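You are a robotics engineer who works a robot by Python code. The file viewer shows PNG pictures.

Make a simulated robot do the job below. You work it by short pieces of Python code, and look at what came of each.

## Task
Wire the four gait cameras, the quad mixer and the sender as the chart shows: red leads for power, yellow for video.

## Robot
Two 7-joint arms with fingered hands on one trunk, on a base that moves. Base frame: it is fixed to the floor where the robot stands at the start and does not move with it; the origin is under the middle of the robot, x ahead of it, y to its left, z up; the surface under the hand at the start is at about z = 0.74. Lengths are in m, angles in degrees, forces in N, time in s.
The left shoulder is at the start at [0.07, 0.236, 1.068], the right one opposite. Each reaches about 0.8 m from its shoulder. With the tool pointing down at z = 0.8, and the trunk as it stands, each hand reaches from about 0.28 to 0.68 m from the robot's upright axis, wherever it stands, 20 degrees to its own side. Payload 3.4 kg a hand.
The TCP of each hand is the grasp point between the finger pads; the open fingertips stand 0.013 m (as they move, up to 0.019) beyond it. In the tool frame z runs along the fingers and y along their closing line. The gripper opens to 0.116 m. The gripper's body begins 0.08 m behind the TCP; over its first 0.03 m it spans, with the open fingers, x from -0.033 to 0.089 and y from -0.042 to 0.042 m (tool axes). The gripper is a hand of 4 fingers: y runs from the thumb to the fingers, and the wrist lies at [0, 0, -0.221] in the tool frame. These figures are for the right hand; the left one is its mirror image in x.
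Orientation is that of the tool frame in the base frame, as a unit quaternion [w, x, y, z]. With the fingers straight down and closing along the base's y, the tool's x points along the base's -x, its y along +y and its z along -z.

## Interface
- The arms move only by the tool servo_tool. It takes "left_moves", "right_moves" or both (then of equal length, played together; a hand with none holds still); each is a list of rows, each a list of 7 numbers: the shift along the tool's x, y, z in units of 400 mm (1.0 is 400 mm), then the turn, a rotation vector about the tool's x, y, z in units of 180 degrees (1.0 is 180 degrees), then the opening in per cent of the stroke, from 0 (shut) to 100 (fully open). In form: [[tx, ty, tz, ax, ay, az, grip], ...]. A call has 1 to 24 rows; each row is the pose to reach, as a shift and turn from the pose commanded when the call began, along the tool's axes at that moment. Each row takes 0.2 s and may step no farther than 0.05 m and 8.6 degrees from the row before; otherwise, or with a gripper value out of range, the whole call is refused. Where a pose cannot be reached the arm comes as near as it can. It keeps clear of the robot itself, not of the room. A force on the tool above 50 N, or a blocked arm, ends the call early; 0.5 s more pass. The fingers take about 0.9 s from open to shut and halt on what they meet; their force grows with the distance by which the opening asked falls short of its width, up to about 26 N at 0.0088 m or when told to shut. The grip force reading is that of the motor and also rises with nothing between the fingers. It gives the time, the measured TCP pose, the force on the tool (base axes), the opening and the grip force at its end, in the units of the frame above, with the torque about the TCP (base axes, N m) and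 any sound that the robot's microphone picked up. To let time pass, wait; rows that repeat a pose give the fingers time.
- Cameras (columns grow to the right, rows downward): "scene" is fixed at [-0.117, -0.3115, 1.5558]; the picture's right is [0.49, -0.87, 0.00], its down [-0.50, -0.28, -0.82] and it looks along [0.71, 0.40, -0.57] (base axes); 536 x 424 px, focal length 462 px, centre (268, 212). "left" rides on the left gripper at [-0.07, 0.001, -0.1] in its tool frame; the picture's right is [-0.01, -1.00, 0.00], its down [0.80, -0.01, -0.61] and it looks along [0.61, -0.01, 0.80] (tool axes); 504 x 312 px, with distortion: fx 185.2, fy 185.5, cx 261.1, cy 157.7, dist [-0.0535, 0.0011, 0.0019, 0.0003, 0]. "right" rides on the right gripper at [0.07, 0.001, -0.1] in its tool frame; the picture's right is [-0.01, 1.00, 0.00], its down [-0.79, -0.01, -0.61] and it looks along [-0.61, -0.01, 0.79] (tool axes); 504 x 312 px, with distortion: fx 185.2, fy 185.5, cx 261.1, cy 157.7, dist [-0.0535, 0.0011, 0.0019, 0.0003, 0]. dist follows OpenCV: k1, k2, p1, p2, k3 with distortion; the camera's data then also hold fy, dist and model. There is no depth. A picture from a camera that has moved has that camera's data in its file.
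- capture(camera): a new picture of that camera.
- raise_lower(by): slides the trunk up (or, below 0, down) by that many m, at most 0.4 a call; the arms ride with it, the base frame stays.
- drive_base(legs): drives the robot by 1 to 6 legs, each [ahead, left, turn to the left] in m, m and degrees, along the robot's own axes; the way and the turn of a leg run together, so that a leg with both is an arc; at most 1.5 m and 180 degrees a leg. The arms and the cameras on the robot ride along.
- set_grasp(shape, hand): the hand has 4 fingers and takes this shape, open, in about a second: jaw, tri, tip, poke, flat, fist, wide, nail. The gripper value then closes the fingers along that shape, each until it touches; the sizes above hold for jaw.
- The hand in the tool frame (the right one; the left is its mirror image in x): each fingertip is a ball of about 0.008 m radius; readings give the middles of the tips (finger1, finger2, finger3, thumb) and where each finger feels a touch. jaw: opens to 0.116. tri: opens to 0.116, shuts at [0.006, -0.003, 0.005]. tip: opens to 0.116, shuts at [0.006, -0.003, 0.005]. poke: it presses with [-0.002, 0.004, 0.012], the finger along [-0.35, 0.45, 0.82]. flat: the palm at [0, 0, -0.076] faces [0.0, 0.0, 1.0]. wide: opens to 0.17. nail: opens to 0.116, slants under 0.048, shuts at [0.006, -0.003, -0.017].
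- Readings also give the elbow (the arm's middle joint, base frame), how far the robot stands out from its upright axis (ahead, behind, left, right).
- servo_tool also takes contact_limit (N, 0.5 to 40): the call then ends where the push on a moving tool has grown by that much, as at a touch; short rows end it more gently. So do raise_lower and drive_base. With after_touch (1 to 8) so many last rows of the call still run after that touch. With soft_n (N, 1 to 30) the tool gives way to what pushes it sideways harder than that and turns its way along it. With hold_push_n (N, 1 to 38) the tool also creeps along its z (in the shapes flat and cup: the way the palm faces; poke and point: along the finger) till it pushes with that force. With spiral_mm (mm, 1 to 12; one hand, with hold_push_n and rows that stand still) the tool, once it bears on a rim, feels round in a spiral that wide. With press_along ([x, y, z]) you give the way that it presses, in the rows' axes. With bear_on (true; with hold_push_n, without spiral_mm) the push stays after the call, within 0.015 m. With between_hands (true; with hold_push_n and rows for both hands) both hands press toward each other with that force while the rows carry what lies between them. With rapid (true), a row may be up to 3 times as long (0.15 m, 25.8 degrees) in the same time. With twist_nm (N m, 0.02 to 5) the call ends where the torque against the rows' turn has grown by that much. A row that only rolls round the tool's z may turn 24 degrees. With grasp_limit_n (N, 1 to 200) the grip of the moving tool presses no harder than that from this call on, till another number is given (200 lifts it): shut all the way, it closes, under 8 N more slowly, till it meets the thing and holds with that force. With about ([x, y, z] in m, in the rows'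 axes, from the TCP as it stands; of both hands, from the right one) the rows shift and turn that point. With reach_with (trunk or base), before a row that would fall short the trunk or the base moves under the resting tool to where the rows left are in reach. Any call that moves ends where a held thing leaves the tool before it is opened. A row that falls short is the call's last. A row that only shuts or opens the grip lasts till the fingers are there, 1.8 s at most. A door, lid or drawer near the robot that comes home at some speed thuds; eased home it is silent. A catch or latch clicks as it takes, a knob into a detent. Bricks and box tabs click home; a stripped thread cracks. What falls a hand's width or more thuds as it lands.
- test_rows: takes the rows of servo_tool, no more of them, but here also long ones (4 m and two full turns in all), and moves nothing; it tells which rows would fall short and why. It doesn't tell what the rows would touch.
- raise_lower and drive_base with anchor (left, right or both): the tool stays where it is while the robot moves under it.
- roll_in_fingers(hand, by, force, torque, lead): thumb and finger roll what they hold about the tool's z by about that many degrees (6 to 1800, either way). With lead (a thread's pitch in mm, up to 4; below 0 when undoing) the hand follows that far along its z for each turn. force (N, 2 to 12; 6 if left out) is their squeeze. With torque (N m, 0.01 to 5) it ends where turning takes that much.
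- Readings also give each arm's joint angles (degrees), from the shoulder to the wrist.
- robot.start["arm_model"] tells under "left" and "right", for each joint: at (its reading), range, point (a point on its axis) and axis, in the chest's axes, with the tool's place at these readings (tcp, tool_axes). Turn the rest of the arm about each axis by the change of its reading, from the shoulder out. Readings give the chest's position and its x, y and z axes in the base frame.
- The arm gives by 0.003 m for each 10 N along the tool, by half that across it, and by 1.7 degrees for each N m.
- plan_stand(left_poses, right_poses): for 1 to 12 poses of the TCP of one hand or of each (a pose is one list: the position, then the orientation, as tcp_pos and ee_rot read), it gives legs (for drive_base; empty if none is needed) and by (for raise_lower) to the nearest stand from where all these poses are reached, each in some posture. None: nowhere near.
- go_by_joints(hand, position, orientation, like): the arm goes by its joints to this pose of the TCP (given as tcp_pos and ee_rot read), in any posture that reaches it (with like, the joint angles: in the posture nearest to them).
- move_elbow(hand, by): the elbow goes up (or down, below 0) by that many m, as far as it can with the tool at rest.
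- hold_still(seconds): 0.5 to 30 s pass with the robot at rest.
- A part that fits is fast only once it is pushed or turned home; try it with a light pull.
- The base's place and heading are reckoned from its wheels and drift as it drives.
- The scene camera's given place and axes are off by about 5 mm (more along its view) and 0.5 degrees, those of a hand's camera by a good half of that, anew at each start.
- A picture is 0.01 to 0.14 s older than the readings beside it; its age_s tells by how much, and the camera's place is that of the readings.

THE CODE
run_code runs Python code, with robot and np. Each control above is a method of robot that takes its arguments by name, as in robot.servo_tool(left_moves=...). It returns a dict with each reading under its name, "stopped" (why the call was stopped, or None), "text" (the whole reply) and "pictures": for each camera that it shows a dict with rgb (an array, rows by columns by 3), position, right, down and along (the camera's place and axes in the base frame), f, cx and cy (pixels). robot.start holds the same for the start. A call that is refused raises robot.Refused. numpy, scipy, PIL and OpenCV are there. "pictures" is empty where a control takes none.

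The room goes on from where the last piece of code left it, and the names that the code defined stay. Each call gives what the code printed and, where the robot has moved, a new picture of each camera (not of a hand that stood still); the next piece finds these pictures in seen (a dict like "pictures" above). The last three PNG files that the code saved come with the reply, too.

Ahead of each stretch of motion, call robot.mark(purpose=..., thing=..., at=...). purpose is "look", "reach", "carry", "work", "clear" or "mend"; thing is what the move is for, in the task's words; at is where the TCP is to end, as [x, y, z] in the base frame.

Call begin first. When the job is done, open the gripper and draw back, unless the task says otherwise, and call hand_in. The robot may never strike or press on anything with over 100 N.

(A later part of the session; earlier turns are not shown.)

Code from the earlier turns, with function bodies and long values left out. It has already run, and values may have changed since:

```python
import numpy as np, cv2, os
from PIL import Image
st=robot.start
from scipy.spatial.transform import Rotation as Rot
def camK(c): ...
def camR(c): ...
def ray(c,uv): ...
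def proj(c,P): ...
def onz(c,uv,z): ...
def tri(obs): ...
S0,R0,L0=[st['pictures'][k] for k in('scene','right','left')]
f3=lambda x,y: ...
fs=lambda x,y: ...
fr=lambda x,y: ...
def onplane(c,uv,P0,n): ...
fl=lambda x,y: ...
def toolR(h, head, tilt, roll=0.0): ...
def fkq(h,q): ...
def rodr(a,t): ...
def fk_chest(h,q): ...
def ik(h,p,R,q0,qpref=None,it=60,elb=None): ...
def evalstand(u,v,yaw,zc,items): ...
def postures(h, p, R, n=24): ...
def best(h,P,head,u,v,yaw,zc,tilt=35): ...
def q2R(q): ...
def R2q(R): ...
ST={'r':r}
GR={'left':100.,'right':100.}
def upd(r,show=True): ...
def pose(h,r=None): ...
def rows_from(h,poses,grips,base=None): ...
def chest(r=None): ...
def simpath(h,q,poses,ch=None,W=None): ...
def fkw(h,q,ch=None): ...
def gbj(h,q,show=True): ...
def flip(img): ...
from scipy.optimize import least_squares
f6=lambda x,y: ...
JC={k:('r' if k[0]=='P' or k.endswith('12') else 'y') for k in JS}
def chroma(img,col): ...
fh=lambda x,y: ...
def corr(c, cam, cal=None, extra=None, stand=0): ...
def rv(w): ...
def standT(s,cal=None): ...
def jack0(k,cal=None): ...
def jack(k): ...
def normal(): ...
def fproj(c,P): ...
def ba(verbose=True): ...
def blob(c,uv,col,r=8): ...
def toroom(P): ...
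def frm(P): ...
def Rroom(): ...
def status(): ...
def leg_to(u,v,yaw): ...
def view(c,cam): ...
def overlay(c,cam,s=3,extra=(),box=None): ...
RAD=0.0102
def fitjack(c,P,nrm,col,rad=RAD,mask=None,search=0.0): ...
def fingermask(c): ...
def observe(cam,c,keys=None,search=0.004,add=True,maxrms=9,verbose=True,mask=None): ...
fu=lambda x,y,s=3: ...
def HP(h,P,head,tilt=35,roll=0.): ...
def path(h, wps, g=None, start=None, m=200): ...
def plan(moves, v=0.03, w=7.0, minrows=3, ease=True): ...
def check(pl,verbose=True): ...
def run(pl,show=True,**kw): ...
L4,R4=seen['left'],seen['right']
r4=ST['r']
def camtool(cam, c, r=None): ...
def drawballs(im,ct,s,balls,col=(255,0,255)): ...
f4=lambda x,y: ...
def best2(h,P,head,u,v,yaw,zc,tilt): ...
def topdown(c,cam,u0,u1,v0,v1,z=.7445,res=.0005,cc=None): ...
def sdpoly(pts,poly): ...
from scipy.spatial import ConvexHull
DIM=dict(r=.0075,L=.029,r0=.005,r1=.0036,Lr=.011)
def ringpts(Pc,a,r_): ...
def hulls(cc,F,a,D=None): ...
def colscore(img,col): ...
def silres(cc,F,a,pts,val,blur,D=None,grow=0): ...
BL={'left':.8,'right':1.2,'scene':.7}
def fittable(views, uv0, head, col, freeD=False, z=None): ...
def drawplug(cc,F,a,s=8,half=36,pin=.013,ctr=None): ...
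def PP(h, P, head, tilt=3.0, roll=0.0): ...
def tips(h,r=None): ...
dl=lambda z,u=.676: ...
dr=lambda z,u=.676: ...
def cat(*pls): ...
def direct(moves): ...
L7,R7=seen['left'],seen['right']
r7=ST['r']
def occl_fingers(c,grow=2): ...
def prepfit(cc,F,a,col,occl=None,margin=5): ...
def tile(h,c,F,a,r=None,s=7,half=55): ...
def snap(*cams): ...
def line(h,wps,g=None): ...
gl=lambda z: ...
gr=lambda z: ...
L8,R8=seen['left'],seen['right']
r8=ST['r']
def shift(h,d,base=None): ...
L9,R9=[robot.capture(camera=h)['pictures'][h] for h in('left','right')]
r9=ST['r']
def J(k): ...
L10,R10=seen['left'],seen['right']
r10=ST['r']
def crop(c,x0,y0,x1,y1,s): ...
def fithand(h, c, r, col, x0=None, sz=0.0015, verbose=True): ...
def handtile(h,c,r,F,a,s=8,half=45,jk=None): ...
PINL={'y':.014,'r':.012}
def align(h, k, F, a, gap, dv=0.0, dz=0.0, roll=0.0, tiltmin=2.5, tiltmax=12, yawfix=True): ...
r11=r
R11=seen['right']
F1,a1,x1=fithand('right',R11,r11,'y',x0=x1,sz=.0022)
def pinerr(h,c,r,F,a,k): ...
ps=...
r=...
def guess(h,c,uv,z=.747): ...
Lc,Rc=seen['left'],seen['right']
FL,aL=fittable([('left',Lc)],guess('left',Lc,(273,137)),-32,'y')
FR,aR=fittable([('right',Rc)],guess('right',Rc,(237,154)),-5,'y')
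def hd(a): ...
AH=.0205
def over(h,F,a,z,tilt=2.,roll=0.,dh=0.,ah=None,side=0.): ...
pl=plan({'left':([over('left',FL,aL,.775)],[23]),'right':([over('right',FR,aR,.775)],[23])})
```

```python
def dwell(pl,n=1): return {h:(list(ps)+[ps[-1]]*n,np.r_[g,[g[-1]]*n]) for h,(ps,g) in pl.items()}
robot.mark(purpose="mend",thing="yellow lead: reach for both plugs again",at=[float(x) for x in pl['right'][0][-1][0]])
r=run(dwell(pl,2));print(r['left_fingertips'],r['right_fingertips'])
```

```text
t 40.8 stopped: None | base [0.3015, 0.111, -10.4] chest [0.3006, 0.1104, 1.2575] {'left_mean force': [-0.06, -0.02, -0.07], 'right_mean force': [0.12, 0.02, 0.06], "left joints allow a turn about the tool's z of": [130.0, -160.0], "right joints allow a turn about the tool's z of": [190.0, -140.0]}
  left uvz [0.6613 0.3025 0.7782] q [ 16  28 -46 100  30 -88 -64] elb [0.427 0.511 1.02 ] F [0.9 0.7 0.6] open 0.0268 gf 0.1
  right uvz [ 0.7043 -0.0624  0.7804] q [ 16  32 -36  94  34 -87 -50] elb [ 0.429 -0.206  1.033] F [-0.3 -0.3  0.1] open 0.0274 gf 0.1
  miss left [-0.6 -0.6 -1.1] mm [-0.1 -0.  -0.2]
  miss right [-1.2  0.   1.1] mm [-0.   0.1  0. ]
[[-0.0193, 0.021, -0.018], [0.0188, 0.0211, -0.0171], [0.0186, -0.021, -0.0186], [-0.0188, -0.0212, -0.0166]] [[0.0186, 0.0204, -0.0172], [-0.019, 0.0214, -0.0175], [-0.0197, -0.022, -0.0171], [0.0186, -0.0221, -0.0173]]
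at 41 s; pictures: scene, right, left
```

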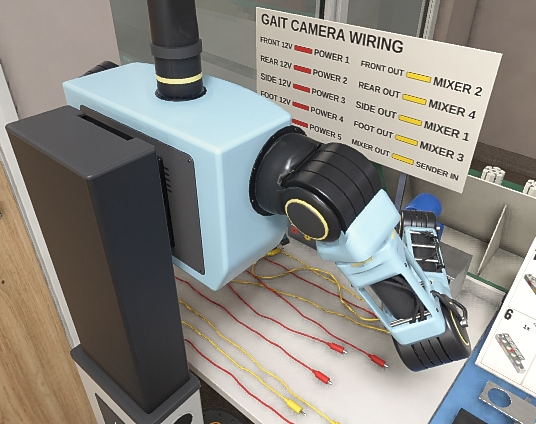

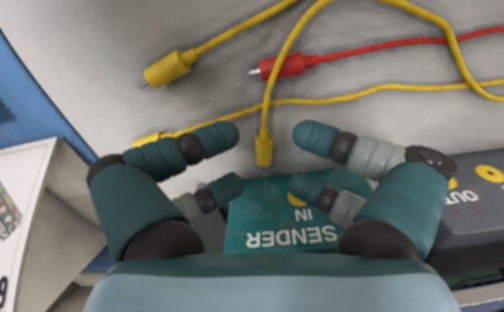

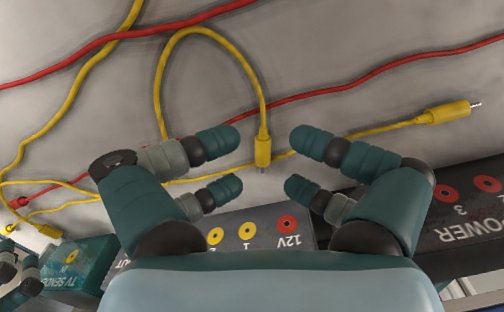

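```python
Lc,Rc=seen['left'],seen['right'];rr=ST['r']
ct=camtool('left',Lc)
im=cv2.resize(Lc['rgb'],None,fx=4,fy=4,interpolation=cv2.INTER_CUBIC);drawballs(im,ct,4,[(p,.008) for p in rr['left_fingertips']])
Image.fromarray(im[300:1100,300:1800]).save('l.png')
for nme,p in[('tip',(305,139)),('dip',(338,153)),('pip',(412,177)),('pip outer',(436,180)),('pip low',(418,157)),('tip low',(305,124)),('mid low',(365,143)),('pipL outer',(88,168)),('pipL low',(115,150))]:
    print(nme,onplane(ct,p,np.array([-.019,0,0]),np.array([1.,0,0])))
FL,aL=fittable([('left',Lc)],(.686,.295),-19,'y');FR,aR=fittable([('right',Rc)],(.73,-.066),-8,'y')
Image.fromarray(np.hstack([drawplug(view(Lc,'left'),FL,aL),drawplug(view(Rc,'right'),FR,aR)])).save('t.png')
```

```text
tip [-0.019  -0.022  -0.0173]
dip [-0.019  -0.0359 -0.0299]
pip [-0.019  -0.063  -0.0468]
pip outer [-0.019  -0.073  -0.0487]
pip low [-0.019  -0.0758 -0.0326]
tip low [-0.019  -0.0254  0.0001]
mid low [-0.019  -0.0538 -0.0206]
pipL outer [-0.019  0.08  -0.042]
pipL low [-0.019   0.0758 -0.028 ]
  plug mid (0.6849, 0.2944) head -18.7 grow 0.16 rms 0.170 []
  plug mid (0.7298, -0.0651) head -8.6 grow -0.22 rms 0.086 []
at 41 s; pictures: l.png, t.png
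```

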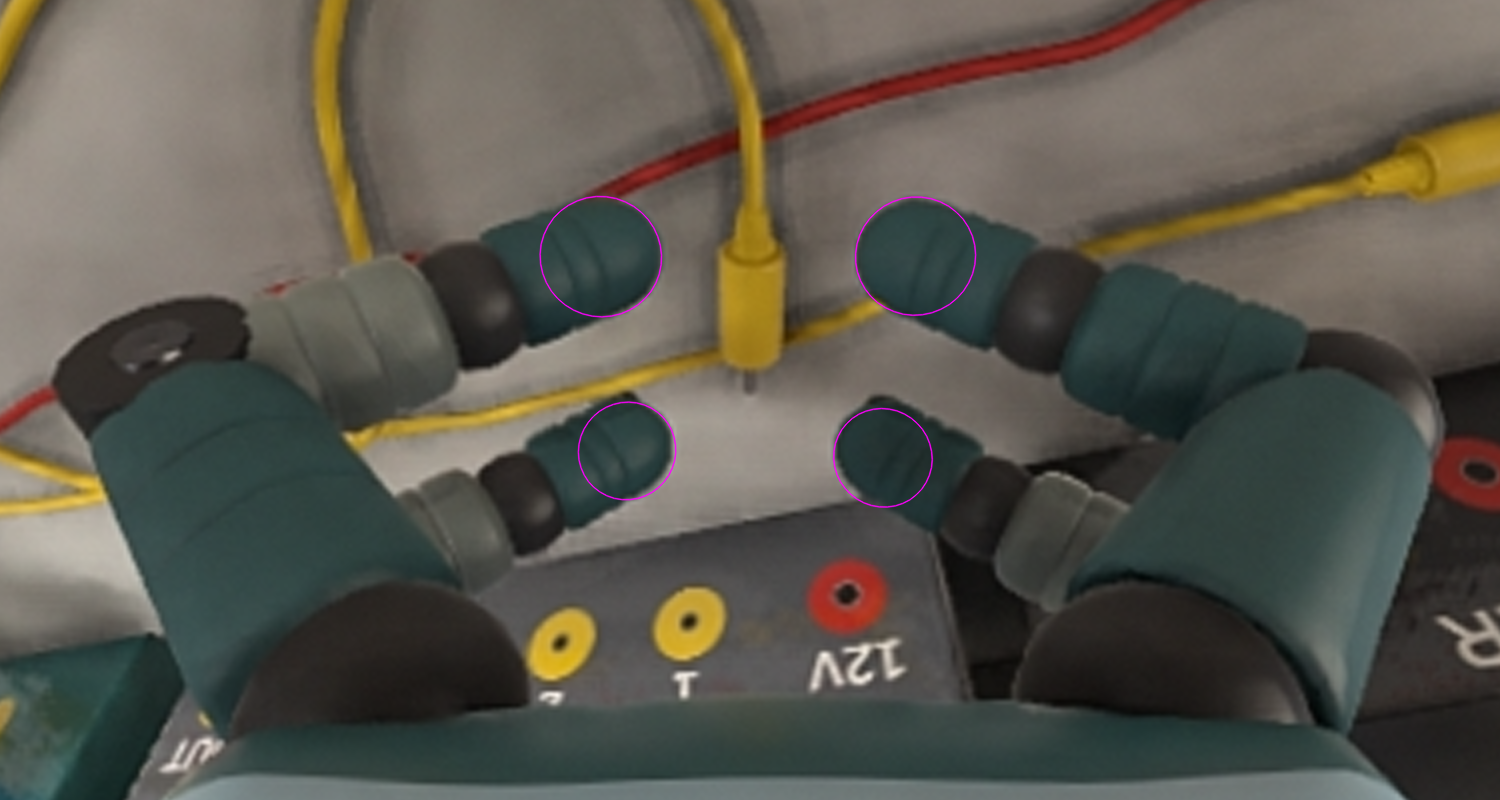

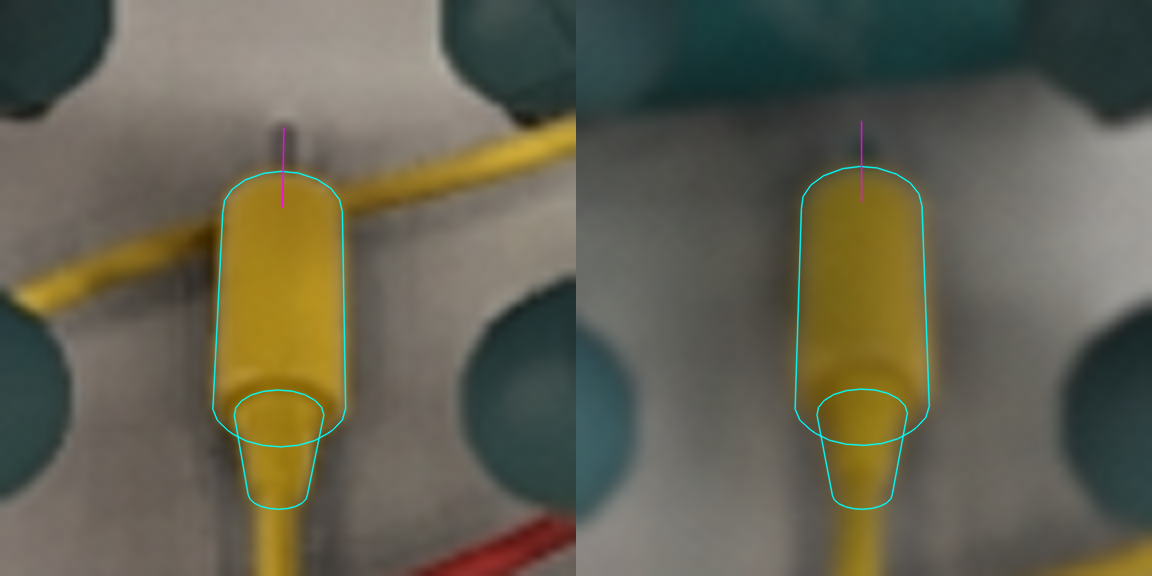

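```python
PIN={'left':np.array([.019,0,-.017]),'right':np.array([-.019,0,-.017])}
AH=.021
robot.mark(purpose="mend",thing="yellow lead: grip the right plug anew with the nails",at=[float(x) for x in over('right',FR,aR,.748,.7)[0]])
ps=[over('right',FR,aR,z,.7) for z in(.787,.770,.758)]
run(direct({'right':line('right',ps)}),show=False)
ps=[over('right',FR,aR,z,.7) for z in(.753,.749,.747,.746)]
r=run(direct({'right':line('right',ps)}),contact_limit=3);print(tips('right'),r['right_fingertips'])
```

```text
t 43.2 stopped: stopped in row 3 (right hand): the force on the tool changed by as much as was asked; the commanded pose now lies on the row's line, as far along as the tool got | base [0.3015, 0.111, -10.4] chest [0.3005, 0.1106, 1.2575] {"right joints allow a turn about the tool's z of": [200.0, -130.0], 'stopped in row 3 (right hand)': "the force on the tool changed by as much as was asked; the commanded pose now lies on the row's line, as far along as the tool got"}
  left uvz [0.6613 0.3025 0.7783] q [ 16  28 -46 100  30 -88 -64] elb [0.427 0.511 1.02 ] F [ 0.3 -0.8  1.2] open 0.0268 gf 0.0
  right uvz [ 0.7049 -0.0614  0.7344] q [ 17  29 -38  83  32 -81 -52] elb [ 0.436 -0.192  1.029] F [-0.1  0.1  1.3] open 0.0269 gf 0.0
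  miss right [ 0.1 -0.1  5.6] mm [-0.3 -0.   0. ]
[[ 0.6888 -0.0375  0.7529]
 [ 0.7273 -0.0432  0.7516]
 [ 0.7209 -0.086   0.7519]
 [ 0.683  -0.0804  0.7516]] [[0.0193, 0.0211, -0.0189], [-0.0196, 0.0213, -0.0171], [-0.0197, -0.022, -0.0171], [0.0186, -0.0221, -0.0173]]
at 43 s; pictures: scene, right
```

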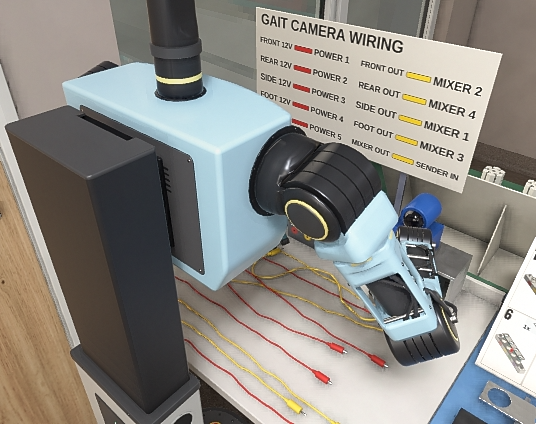

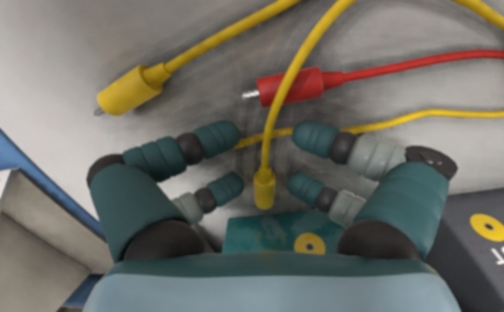

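```python
r=upd(robot.servo_tool(right_moves=[[0,0,0,0,0,0,GR['right']]]*3,hold_push_n=4));print(tips('right'),r['right_fingertips'])
p,R=pose('right');print([None if t_ is None else toroom(p+R@np.array(t_)) for t_ in r.get('right_touch',[])])
```

```text
t 44.2 stopped: None | base [0.3015, 0.111, -10.4] chest [0.3002, 0.1107, 1.2575] {'left_mean force': [0.1, 0.01, -0.1], 'right_mean force': [-0.09, 0.46, 2.5], "right joints allow a turn about the tool's z of": [200.0, -130.0]}
  left uvz [0.6612 0.3026 0.7782] q [ 16  28 -46 100  30 -88 -64] elb [0.427 0.511 1.02 ] F [ 0.2 -0.6  0.2] open 0.0268 gf 0.1
  right uvz [ 0.7052 -0.0605  0.7345] q [ 17  29 -38  83  32 -81 -52] elb [ 0.435 -0.19   1.026] F [0.4 0.7 3.7] open 0.0268 gf 0.0
[[ 0.6891 -0.0366  0.753 ]
 [ 0.7276 -0.0422  0.7517]
 [ 0.7212 -0.085   0.752 ]
 [ 0.6833 -0.0794  0.7517]] [[0.0193, 0.0211, -0.0189], [-0.0196, 0.0213, -0.0171], [-0.0197, -0.022, -0.0171], [0.0186, -0.0221, -0.0173]]
[]
at 44 s; pictures: scene
```

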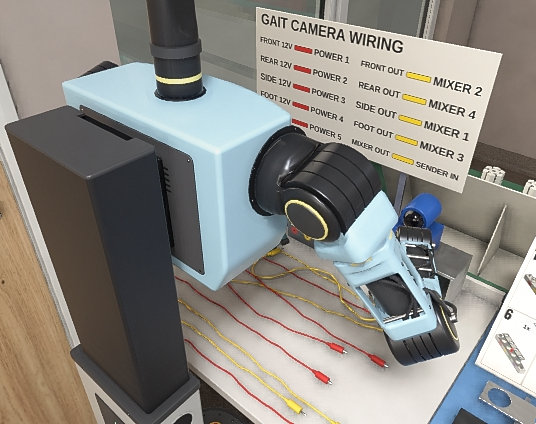

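```python
print(r['right_moment'])
r=upd(robot.servo_tool(right_moves=[[0,0,0,0,0,0,0]]*2,hold_push_n=3,grasp_limit_n=5));GR['right']=0.;print(tips('right'),r['right_fingertips'])
rA=r
```

```text
[0.09, 0.0, -0.02]
t 46.1 stopped: None | base [0.3015, 0.111, -10.4] chest [0.3005, 0.1107, 1.2575] {'left_mean force': [0.04, -0.24, 0.46], 'right_mean force': [-0.15, 0.31, 2.6], 'right_touch': [None, [-0.0183, 0.007, -0.0156], [-0.0196, -0.0075, -0.016], None], "right joints allow a turn about the tool's z of": [200.0, -130.0]}
  left uvz [0.6613 0.3026 0.7783] q [ 16  28 -46 100  30 -88 -64] elb [0.427 0.511 1.02 ] F [-0.6 -0.7  0.9] open 0.0268 gf 0.1
  right uvz [ 0.7048 -0.0609  0.7346] q [ 17  29 -38  83  32 -81 -52] elb [ 0.435 -0.19   1.029] F [0.6 1.  2.5] open 0.0026 gf 4.7
[[ 0.6868 -0.0483  0.7512]
 [ 0.7252 -0.0513  0.7531]
 [ 0.7221 -0.0752  0.7528]
 [ 0.6851 -0.0654  0.7518]] [[0.0195, 0.0097, -0.0169], [-0.0189, 0.0125, -0.0183], [-0.0194, -0.0116, -0.0179], [0.0186, -0.0075, -0.0174]]
at 46 s; pictures: scene, right
```

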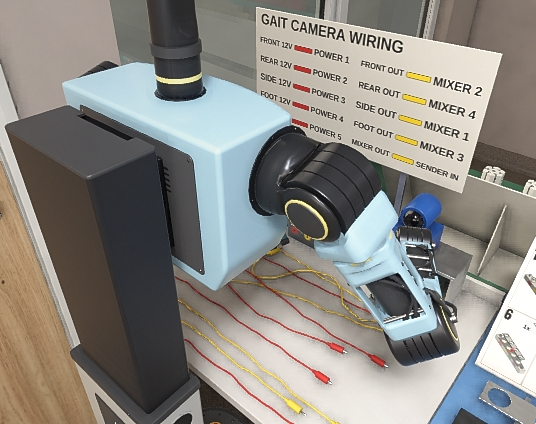

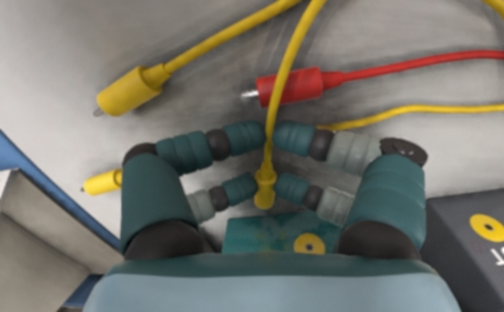

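```python
RA=seen['right']
robot.mark(purpose="carry",thing="yellow lead: right plug to SENDER IN",at=[float(x) for x in shift('right',(-.006,.012,.026))[0]])
ps=[shift('right',d) for d in[(0,0,.005),(-.001,.001,.013),(-.003,.005,.021),(-.005,.010,.025),(-.006,.012,.026)]]
r=run(direct({'right':line('right',ps)}));print(r['right_fingertips']);rB=r
```

```text
t 47.6 stopped: None | base [0.3015, 0.111, -10.4] chest [0.3007, 0.1104, 1.2575] {'right_touch': [None, [-0.0183, 0.0061, -0.0164], [-0.0188, -0.0059, -0.0164], None], "right joints allow a turn about the tool's z of": [190.0, -140.0]}
  left uvz [0.6613 0.3025 0.7783] q [ 16  28 -46 100  30 -89 -64] elb [0.427 0.511 1.02 ] F [ 0.1 -0.2  0.3] open 0.0268 gf 0.0
  right uvz [ 0.6995 -0.0499  0.7598] q [ 16  30 -38  90  32 -85 -49] elb [ 0.432 -0.196  1.029] F [-0.2 -0.2  0.5] open 0.0027 gf 5.1
  miss right [ 0.7 -1.  -0.8] mm [0. 0. 0.]
[[0.0195, 0.0097, -0.0169], [-0.0189, 0.0125, -0.0183], [-0.0194, -0.0116, -0.0179], [0.0186, -0.0075, -0.0174]]
at 48 s; pictures: scene, right
```

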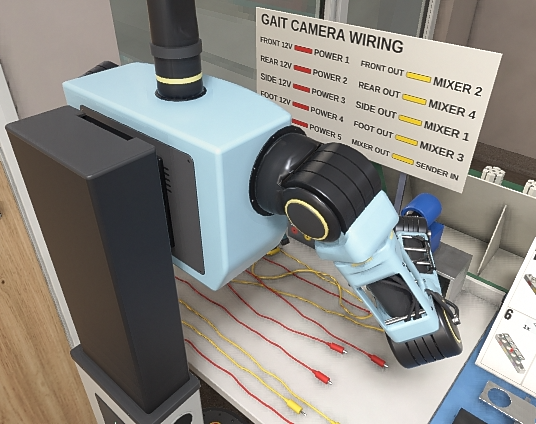

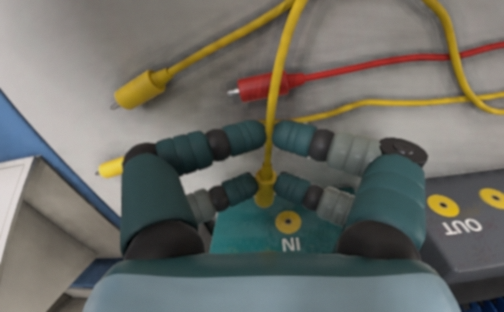

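```python
RB=seen['right']
Image.fromarray(np.hstack([crop(RA,215,100,315,240,7),crop(RB,215,100,315,240,7)])).save('t.png')
```

```text
at 48 s; pictures: t.png
```

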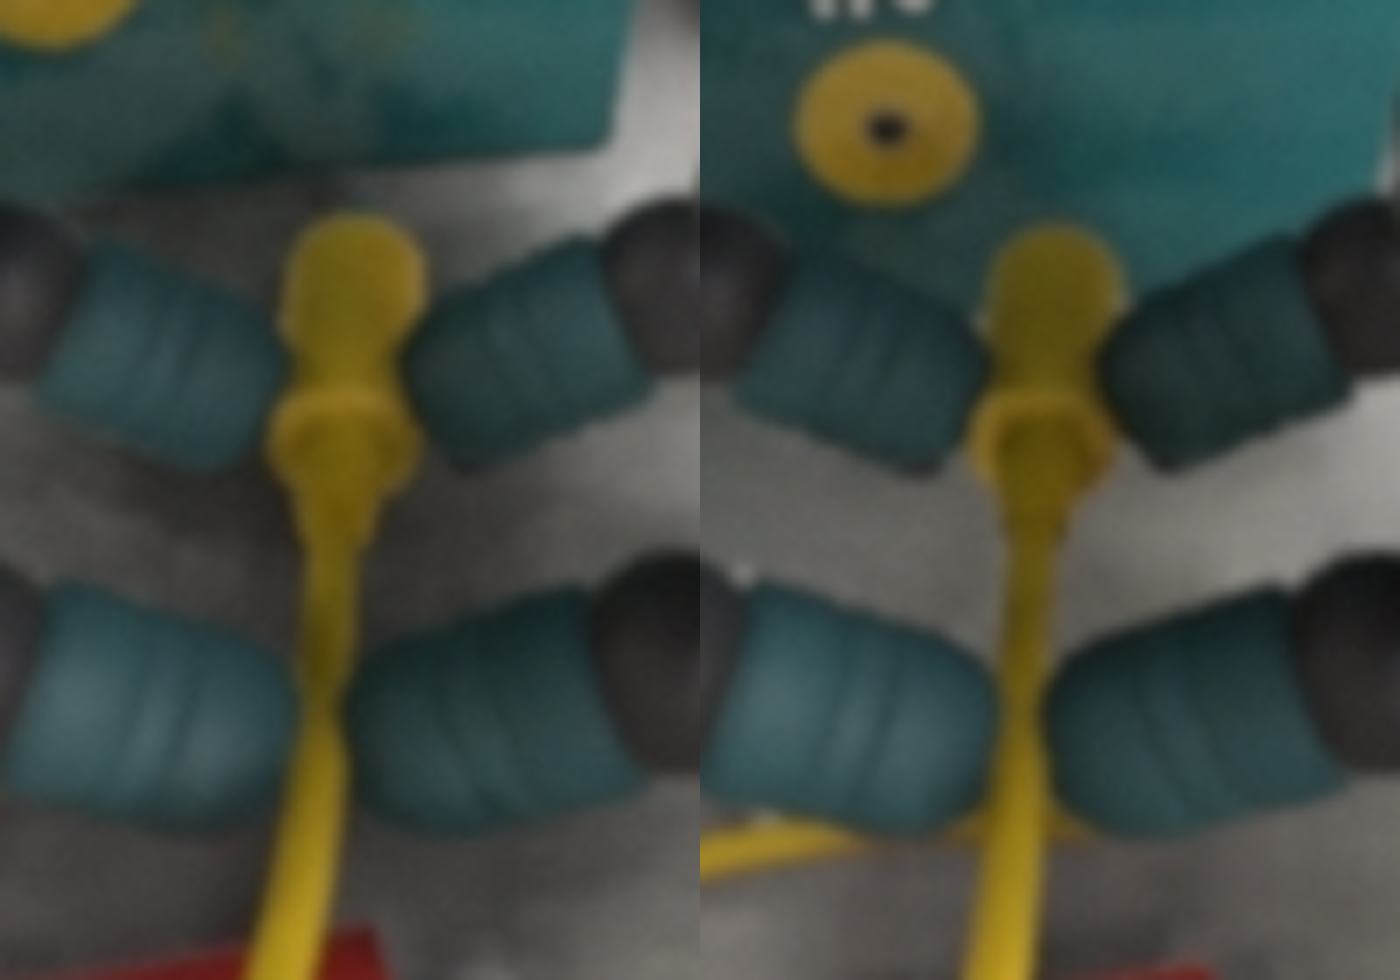

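```python
def fithand(h,c,r,col,x0=None,zc=-.0133,sz=.0006,verbose=True,occl=None):
    ct=camtool(h,c,r);sg=1. if h=='left' else -1.
    tch=[t_ for t_ in (r.get(h+'_touch') or [None]*4)[1:3] if t_ is not None]
    def un(x):
        a=np.array([sg*np.cos(x[3])*np.cos(x[4]),np.sin(x[3])*np.cos(x[4]),np.sin(x[4])]);return np.array([sg*.019,x[1],x[2]])+a*x[0],a
    x=np.array(x0 if x0 is not None else [.021,0,zc,0,.03,0.])
    om=occl_fingers(c,1)
    if occl is not None:om=om|occl
    for mg in(7,4,4):
        F,a=un(x);pts,val,sd=prepfit(ct,F,a,col,occl=om,margin=mg)
        def res(x):
            F,a=un(x);return np.r_[silres(ct,F,a,pts,val,BL[h]*(1.7 if mg==7 else 1),None,x[5]),(x[2]-zc)/sz*.4,x[5]*2]
        s=least_squares(res,x,x_scale=[.001,.001,.001,.03,.03,.3],loss='soft_l1',f_scale=.15,max_nfev=25);x=s.x
    if verbose:print('  in hand',h,'ahead %.1f y %.1f z %.1f yaw %.1f pitch(down) %.1f grow %.2f rms %.3f'%(*(x[:3]*1000),*np.degrees(x[3:5]),x[5],np.sqrt(np.mean(s.fun**2))),'touch',tch)
    return un(x)+(x,)
def tipmask(h,c,r):
    # the distal parts of the fingers, drawn from the fingertip readings
    ct=camtool(h,c,r);m=np.zeros(c['rgb'].shape[:2],np.uint8)
    for t_ in r[h+'_fingertips']:
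        P=np.array(t_);Q=P+np.array([0,np.sign(P[1])*.04,-.024]);uv=np.vstack([fproj(ct,ringpts(X,(X-ct['position'])/np.linalg.norm(X-ct['position']),.0092)) for X in(P,Q)])
        cv2.fillConvexPoly(m,np.round(uv[ConvexHull(uv).vertices]).astype(np.int32),1)
    return m>0
def occl_fingers(c,grow=2): return np.zeros(c['rgb'].shape[:2],bool)
def handtile(h,c,r,F,a,s=8,half=45,jk=None):
    ct=camtool(h,c,r);ctr=np.array([263,192.]);im=flip(drawplug(ct,F,a,s,half,pin=.014,ctr=ctr));T=lambda uv:np.round(((uv-(ctr-half)+.5)*s-.5)*8).astype(np.int32)
    cv2.polylines(im,[T(fproj(ct,ringpts(F-a*DIM['L'],a,DIM['r']-.0004)))],True,(0,120,255),1,cv2.LINE_AA,3)
    if jk: cv2.polylines(im,[T(fproj(view(c,h),ringpts(jack(jk),normal(),RAD)))],True,(0,255,0),1,cv2.LINE_AA,3)
    return flip(im)
observe('right',RB,maxrms=12);ba(False)
F0,a0,x0_=fithand('right',RA,rA,'y',occl=tipmask('right',RA,rA))
F1,a1,x1=fithand('right',RB,rB,'y',occl=tipmask('right',RB,rB))
Image.fromarray(np.hstack([handtile('right',RA,rA,F0,a0),handtile('right',RB,rB,F1,a1,jk='SI')])).save('t.png')
pinerr('right',RB,rB,F1,a1,'SI')
```

```text
right M4 d [0.1 0.4] amp 140 rms 7.1 rad 0.0107 hole 109 OK
   right MO d [-0.3  0.6] amp 150 rms 9.0 rad 0.0106 hole 119 OK
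   right SI d [-0.6  0.9] amp 89 rms 3.0 rad 0.0106 hole 68 OK
  in hand right ahead 20.6 y 0.1 z -13.2 yaw -3.1 pitch(down) 4.9 grow -0.00 rms 0.062 touch [[-0.0183, 0.007, -0.0156], [-0.0196, -0.0075, -0.016]]
  in hand right ahead 21.1 y 0.9 z -13.2 yaw -2.9 pitch(down) 8.2 grow -0.35 rms 0.066 touch [[-0.0183, 0.0061, -0.0164], [-0.0188, -0.0059, -0.0164]]
  pin - jack (u,v,z) mm [-16.3 -18.8  -2.5] axis yaw -11.6 up -7.4
at 48 s; pictures: t.png
```

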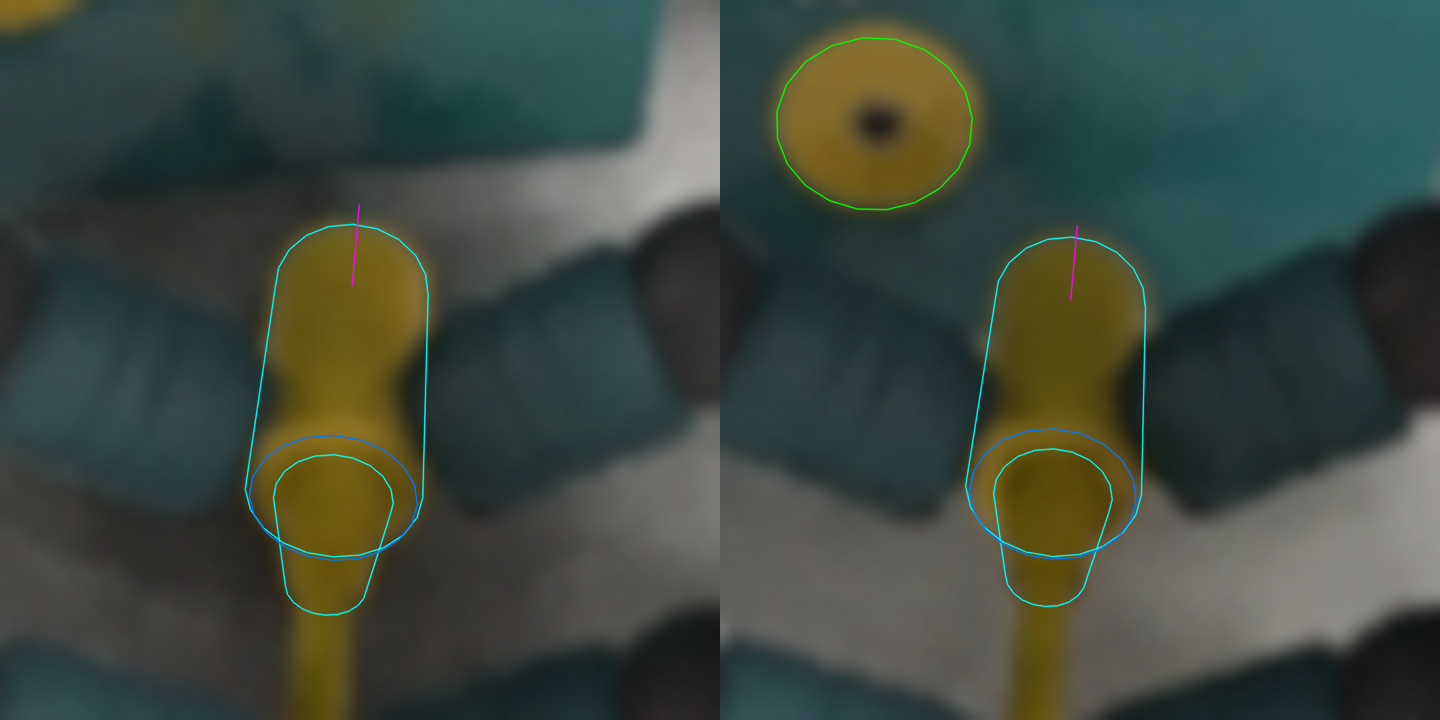

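```python
tg=align('right','SI',F1,a1,.004,dv=-.0004,dz=.0006)
pl=dwell(plan({'right':line('right',[tg])},v=.015,w=5,minrows=4));check(pl)
robot.mark(purpose="carry",thing="yellow lead: right plug to SENDER IN",at=[float(x) for x in tg[0]])
rC=run(pl)
```

```text
sim right 5 rows end q [ 15  32 -41  92  30 -77 -57] margins [ 81  53 106  52 132  31 115] err 0.0000 elbow v -0.20..-0.20 zmin 1.03
t 49.1 stopped: None | base [0.3015, 0.111, -10.4] chest [0.3007, 0.1104, 1.2575] {'right_touch': [None, [-0.0178, 0.0073, -0.0166], [-0.0184, -0.0054, -0.0155], None], "right joints allow a turn about the tool's z of": [180.0, -130.0]}
  left uvz [0.6614 0.3026 0.7782] q [ 16  28 -46 100  30 -88 -64] elb [0.427 0.512 1.02 ] F [ 0.7 -0.5 -0.9] open 0.0268 gf 0.0
  right uvz [ 0.7118 -0.0407  0.7574] q [ 15  32 -41  93  30 -77 -57] elb [ 0.423 -0.202  1.03 ] F [0.4 0.2 0.8] open 0.0027 gf 5.2
  miss right [-0.7  1.2  1.3] mm [ 0.3 -0.3  0.1]
at 49 s; pictures: scene, right
```

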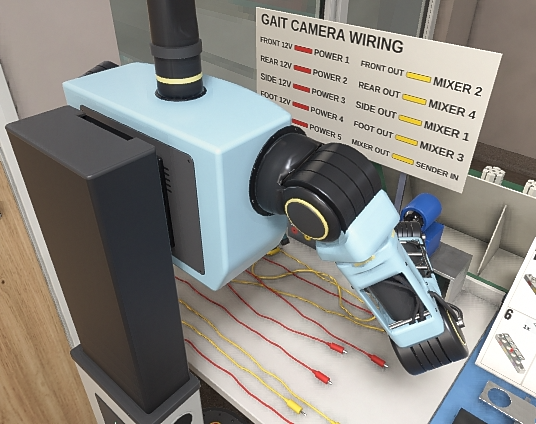

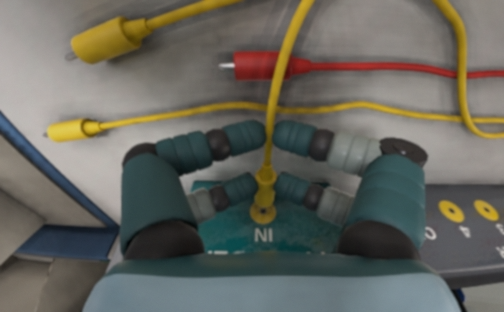

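```python
RC=seen['right']
pinerr('right',RC,rC,F1,a1,'SI');observe('right',RC,add=False)
def bright(im): return np.clip(im.astype(float)*(215/np.percentile(im,99)),0,255).astype(np.uint8)
Image.fromarray(np.hstack([handtile('right',RC,rC,F1,a1,jk='SI'),bright(crop(RC,218,147,308,237,8))])).save('t.png')
```

```text
pin - jack (u,v,z) mm [-4.8  0.8  2.2] axis yaw 0.0 up 0.3
   right M3 d [ 1.8 -0.4] amp 132 rms 10.2 rad 0.0105 hole 80 OK
   right M4 d [ 1.5 -0.6] amp 136 rms 6.7 rad 0.0105 hole 94 OK
   right SI d [ 1.1 -1.2] amp 70 rms 20.5 rad 0.0113 hole 60
at 49 s; pictures: t.png
```

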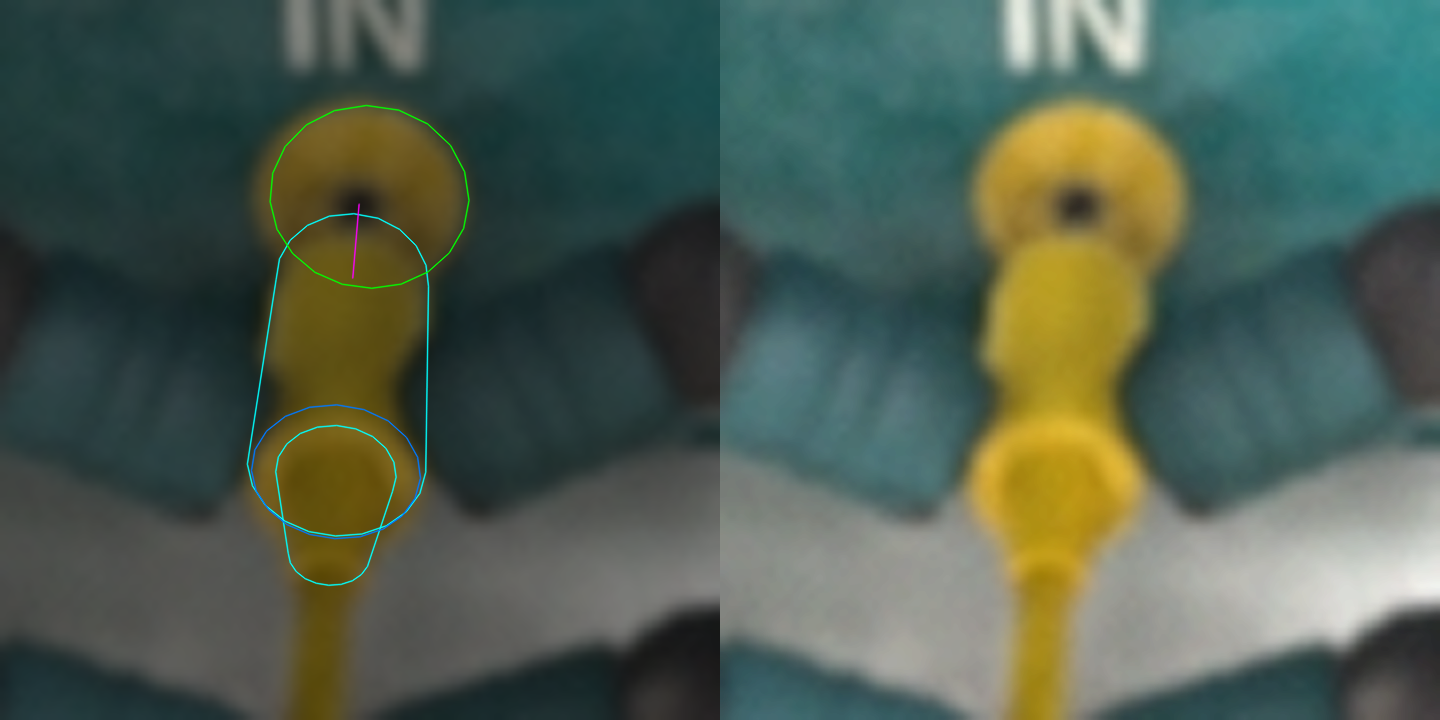

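```python
def push(h,dist,step=.004,first=(0,0),**kw):
    n_=max(2,int(np.ceil(abs(dist)/step)));nr=normal()@Rroom()
    ps=[shift(h,nr*dist*(i+1)/n_+np.array([0,first[0],first[1]])) for i in range(n_)];p0=pose(h)[0]
    r=run(direct({h:line(h,ps)}),show=False,**kw);d=(pose(h)[0]-p0)@Rroom()
    print('  went',np.round(d*1000,1),'F',np.round(np.array(r[h+'_contact_force'])@Rroom(),1),'M',r[h+'_moment'],'gf',r[h+'_grasp_force'],'|',(r['stopped'] or '')[:70],{k:v for k,v in r.items() if k not in st and 'joints allow' not in k and 'stopped in' not in k})
    return r
robot.mark(purpose="work",thing="push the yellow plug into SENDER IN",at=[float(x) for x in shift('right',(.019,0,0))[0]])
rD=push('right',.021,contact_limit=4);print(rD['text'][-400:])
```

```text
went [12.1  1.  -1.9] F [ 3.6  1.  -0.2] M [0.01, 0.04, -0.02] gf 5.1 | stopped in row 6 (right hand): the force on the tool changed by as muc {'right_touch': [None, [-0.0177, 0.0073, -0.0155], [-0.0195, -0.0062, -0.0157], None]}
 up): [-0.765, 0.175]
robot x, y, heading: [0.3016, 0.111, -10.4]
stands out: [0.479, 0.263, 0.421, 0.439]
chest position: [0.3005, 0.1099, 1.2587]
chest axes: [[0.9845, -0.1753, -0.0026], [0.1753, 0.9845, 0.0002], [0.0026, -0.0007, 1.0]]
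stopped in row 6 (right hand): the force on the tool changed by as much as was asked; the commanded pose now lies on the row's line, as far along as the tool got
at 51 s; pictures: scene, right
```

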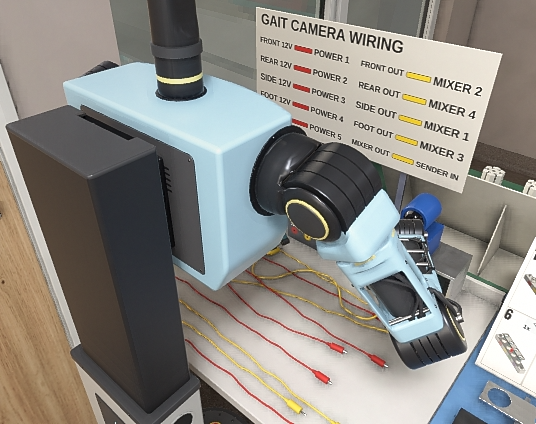

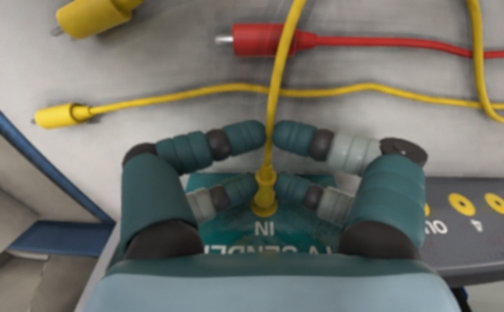

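```python
RD=seen['right']
Image.fromarray(np.hstack([bright(crop(RC,218,147,308,237,8)),bright(crop(RD,218,147,308,237,8))])).save('t.png')
pinerr('right',RD,rD,F1,a1,'SI')
```

```text
pin - jack (u,v,z) mm [7.3 1.8 0.3] axis yaw 0.0 up 0.3
at 51 s; pictures: t.png
```

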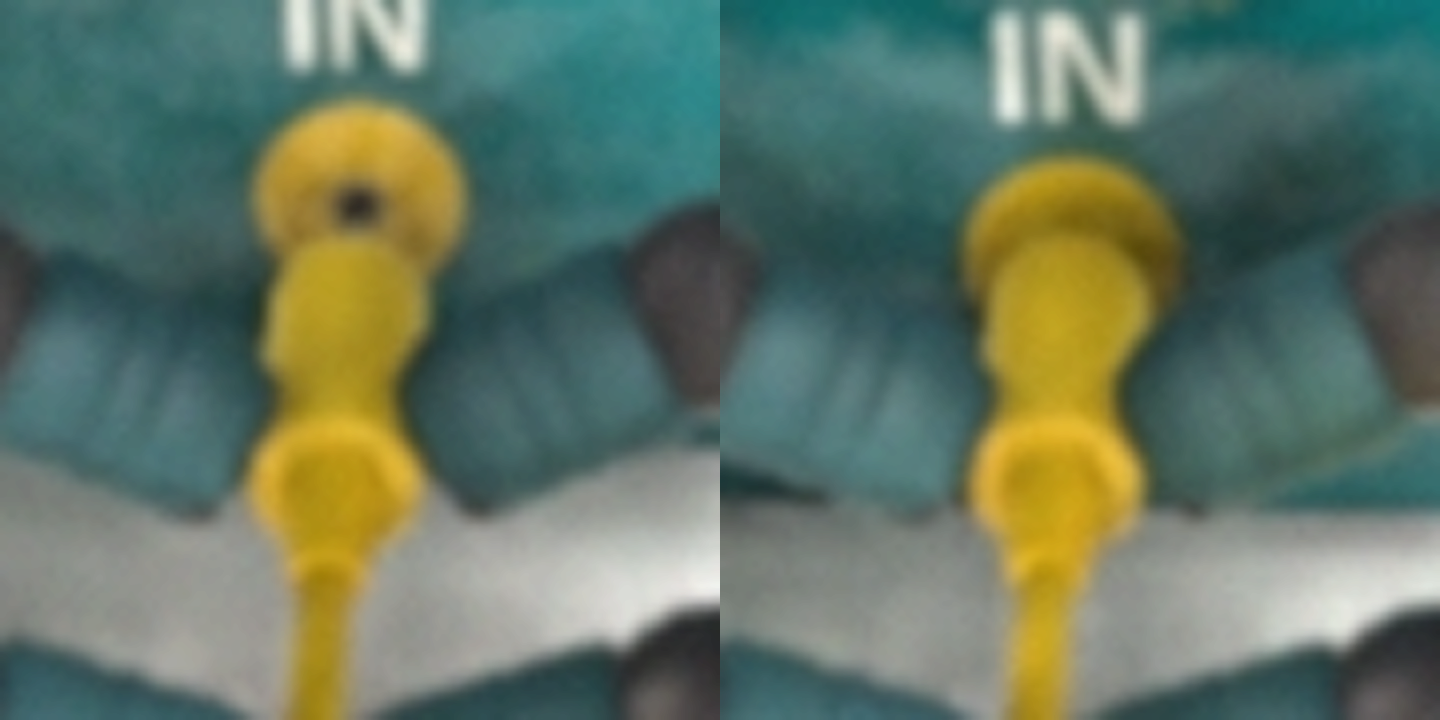

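```python
rE=push('right',.011,step=.0028,contact_limit=14,grasp_limit_n=11);print(rE['right_fingertips'])
```

```text
went [ 5.4 -1.4 -0.4] F [-11.8   0.1   0.6] M [-0.04, -0.22, -0.01] gf 10.9 |  {'right_touch': [None, [-0.0176, 0.0055, -0.0169], [-0.0186, -0.0062, -0.0164], None]}
[[0.0195, 0.0097, -0.0169], [-0.0185, 0.0112, -0.0189], [-0.019, -0.011, -0.0182], [0.0186, -0.0075, -0.0174]]
at 52 s; pictures: scene, right
```

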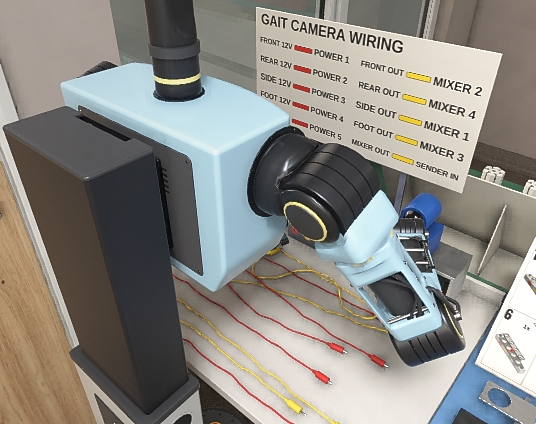

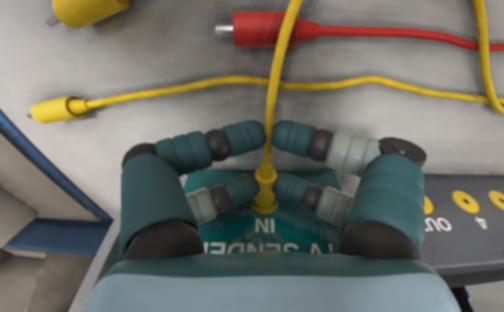

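```python
RE=seen['right']
Image.fromarray(np.hstack([bright(crop(RD,218,147,308,237,8)),bright(crop(RE,218,147,308,237,8))])).save('t.png')
pinerr('right',RE,rE,F1,a1,'SI');print(rE['text'])
```

```text
pin - jack (u,v,z) mm [12.8  0.4 -0.1] axis yaw 0.0 up 0.3
time: 52.0
left_tcp_pos: [0.7078, 0.1792, 0.779]
left_ee_rot: [0.005, 0.968, -0.251, 0.018]
left_contact_force: [0.3, 0.1, -0.2]
left_moment: [0.0, 0.03, 0.01]
left_opening: 0.0268
left_grasp_force: 0.0
left_shape: nail
left_fingertips: [[-0.0193, 0.021, -0.018], [0.019, 0.0219, -0.0176], [0.0186, -0.021, -0.0186], [-0.0188, -0.0212, -0.0166]]
left_joint angles: [16.0, 27.9, -46.1, 99.5, 29.8, -88.5, -64.1]
left_elbow: [0.513, 0.4225, 1.0207]
right_tcp_pos: [0.7141, -0.1723, 0.7551]
right_ee_rot: [0.074, 0.065, 0.995, -0.003]
right_contact_force: [-11.6, 2.2, 0.6]
right_moment: [-0.04, -0.22, -0.01]
right_opening: 0.0027
right_grasp_force: 10.9
right_shape: nail
right_fingertips: [[0.0195, 0.0097, -0.0169], [-0.0185, 0.0112, -0.0189], [-0.019, -0.011, -0.0182], [0.0186, -0.0075, -0.0174]]
right_touch: [-, [-0.0176, 0.0055, -0.0169], [-0.0186, -0.0062, -0.0164], -]
right_joint angles: [18.0, 30.3, -40.8, 88.0, 30.4, -76.4, -58.5]
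right_elbow: [0.3976, -0.2722, 1.0354]
right joints allow a turn about the tool's z of: [190.0, -130.0]
trunk travel left (down, up): [-0.765, 0.175]
robot x, y, heading: [0.3013, 0.111, -10.4]
stands out: [0.484, 0.263, 0.421, 0.435]
chest position: [0.2983, 0.11, 1.2576]
chest axes: [[0.9844, -0.1757, 0.0002], [0.1757, 0.9844, 0.0001], [-0.0002, -0.0001, 1.0]]
at 52 s; pictures: t.png
```

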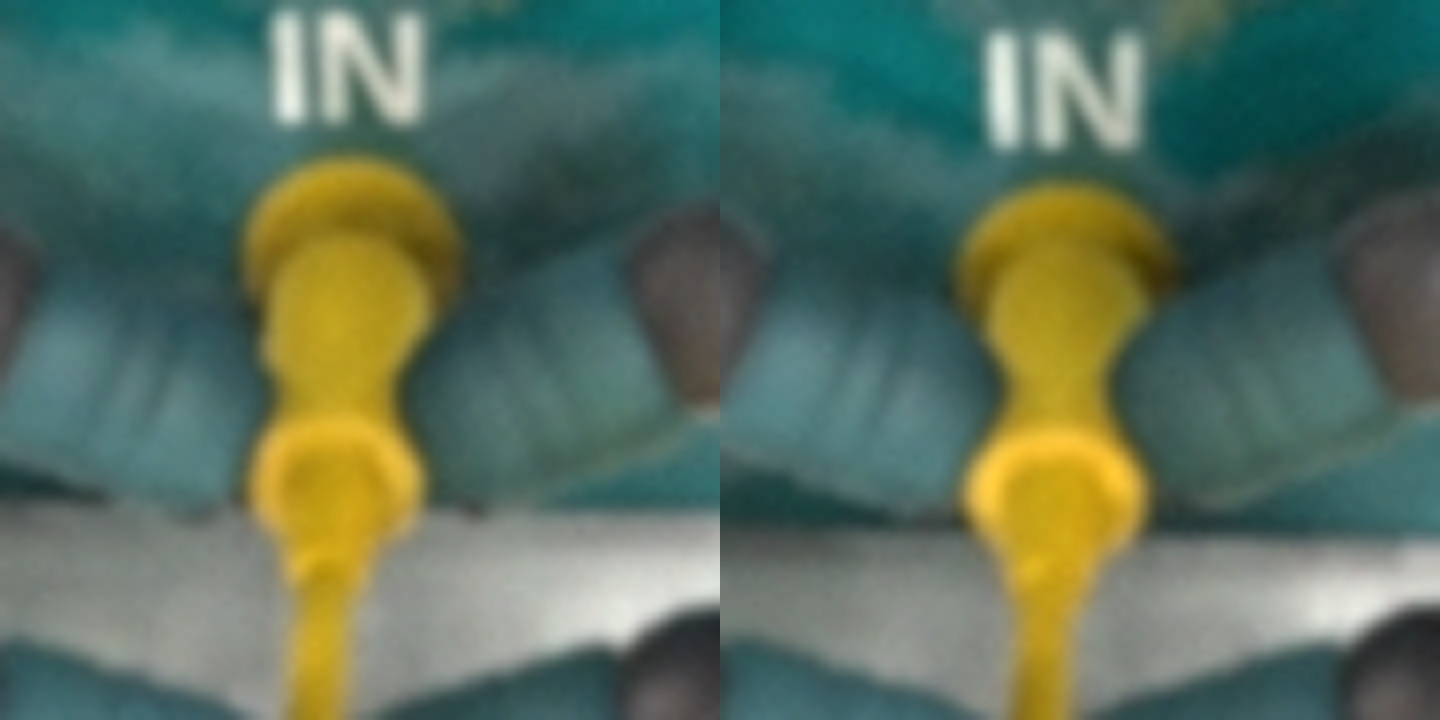

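```python
# fixed camera-in-tool transform: mean over all pictures with readings
NOMS={'left':[(L0,st),(L4,r4),(L7,r7),(L8,r8),(L9,r9),(L10,r10),(Lc,rr)],'right':[(R0,st),(R4,r4),(R7,r7),(R8,r8),(R9,r9),(R10,r10),(R11,r11),(Rc,rr),(RA,rA),(RB,rB),(RC,rC),(RD,rD),(RE,rE)]}
MNT={}
def mounts():
    for h,l in NOMS.items():
        P=np.array([(c['position']-pose(h,r_)[0])@pose(h,r_)[1] for c,r_ in l]);Rm=Rot.from_matrix([pose(h,r_)[1].T@camR(c) for c,r_ in l]).mean().as_matrix()
        MNT[h]=(P.mean(0),Rm);print(h,P.mean(0),P.std(0))
mounts()
def camtool(cam,c,r=None):
    p,Rm=MNT[cam];d=dict(c);d.update(position=p,right=Rm[:,0],down=Rm[:,1],along=Rm[:,2]);return corr(d,cam)
def toolfromcam(h,c):
    p,Rm=MNT[h];R=camR(c)@Rm.T;return c['position']-R@p,R
ftile=lambda x,y:np.array([307-((x%720+.5)/8-.5),236-((y+.5)/8-.5)])
def gap_from(h,c,k,uv_jack_top,uv_rear_top):
    cc=view(c,h);Pj=onplane(cc,uv_jack_top,jack(k),normal());e1=np.cross([0,0,1.],normal())
    Pr=onplane(cc,uv_rear_top,Pj-np.array([0,0,.0104-.0066]),np.array([0,0,1.]));return (Pj-Pr)@normal()-DIM['L'],(Pj-jack(k))@Rroom()
print(gap_from('right',RD,'SI',ftile(353,158),ftile(338,420)),gap_from('right',RE,'SI',ftile(1068,184),ftile(1056,429)),gap_from('right',RC,'SI',ftile(358,101),ftile(337,420)))
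for c,r_ in((RB,rB),(RC,rC),(RD,rD),(RE,rE)):
    pc,Rc_=toolfromcam('right',c);print(toroom(pc),toroom(pose('right',r_)[0]))
    observe('right',c,['M3','M4','MO'],add=False)
```

```text
left [-0.0694  0.0005 -0.0997] [0.0005 0.0008 0.0013]
right [ 0.0698  0.0012 -0.0997] [0.0005 0.001  0.0008]
(np.float64(0.005968875622968699), array([-0.    , -0.0004,  0.0107])) (np.float64(0.0023126169646775184), array([0.    , 0.0013, 0.0108])) (np.float64(0.0183210137936694), array([0.    , 0.001 , 0.0106]))
[ 0.6989 -0.0492  0.7609] [ 0.6994 -0.0498  0.7598]
   right M4 d [0.1 0.2] amp 140 rms 7.1 rad 0.0106 hole 109 OK
   right MO d [-0.2  0.4] amp 150 rms 9.0 rad 0.0106 hole 119 OK
[ 0.7112 -0.0399  0.7562] [ 0.7118 -0.0407  0.7574]
   right M3 d [ 1.8 -0.4] amp 132 rms 10.2 rad 0.0105 hole 80 OK
   right M4 d [ 1.5 -0.6] amp 136 rms 6.7 rad 0.0105 hole 94 OK
[ 0.7245 -0.0412  0.7556] [ 0.7239 -0.0397  0.7555]
   right M3 d [-1.7  0.4] amp 146 rms 12.0 rad 0.0106 hole 90 
   right M4 d [-1.4 -0.2] amp 148 rms 7.6 rad 0.0104 hole 104 OK
[ 0.7286 -0.0398  0.7562] [ 0.7294 -0.0411  0.7551]
   right M4 d [0.3 0.1] amp 146 rms 7.5 rad 0.0104 hole 103 OK
   right MO d [6.4 4.6] amp 458 rms 28.0 rad 0.0033 hole 283
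at 52 s; pictures: none, as the robot has not moved
```

```python
rF=push('right',.0045,step=.0015,contact_limit=9,grasp_limit_n=18);print(rF['right_fingertips'],rF['chest position'])
```

```text
went [ 3.1 -0.8  0.4] F [-12.7   0.8   2.6] M [-0.08, -0.25, 0.01] gf 4.7 |  {'right_touch': [None, [-0.0177, 0.0061, -0.0168], [-0.0179, -0.0049, -0.0146], None], 'heard': 'snap'}
[[0.0195, 0.0097, -0.0169], [-0.0194, 0.0118, -0.0176], [-0.019, -0.011, -0.0182], [0.0186, -0.0075, -0.0174]] [0.2984, 0.1102, 1.2576]
at 53 s; pictures: scene, right
```

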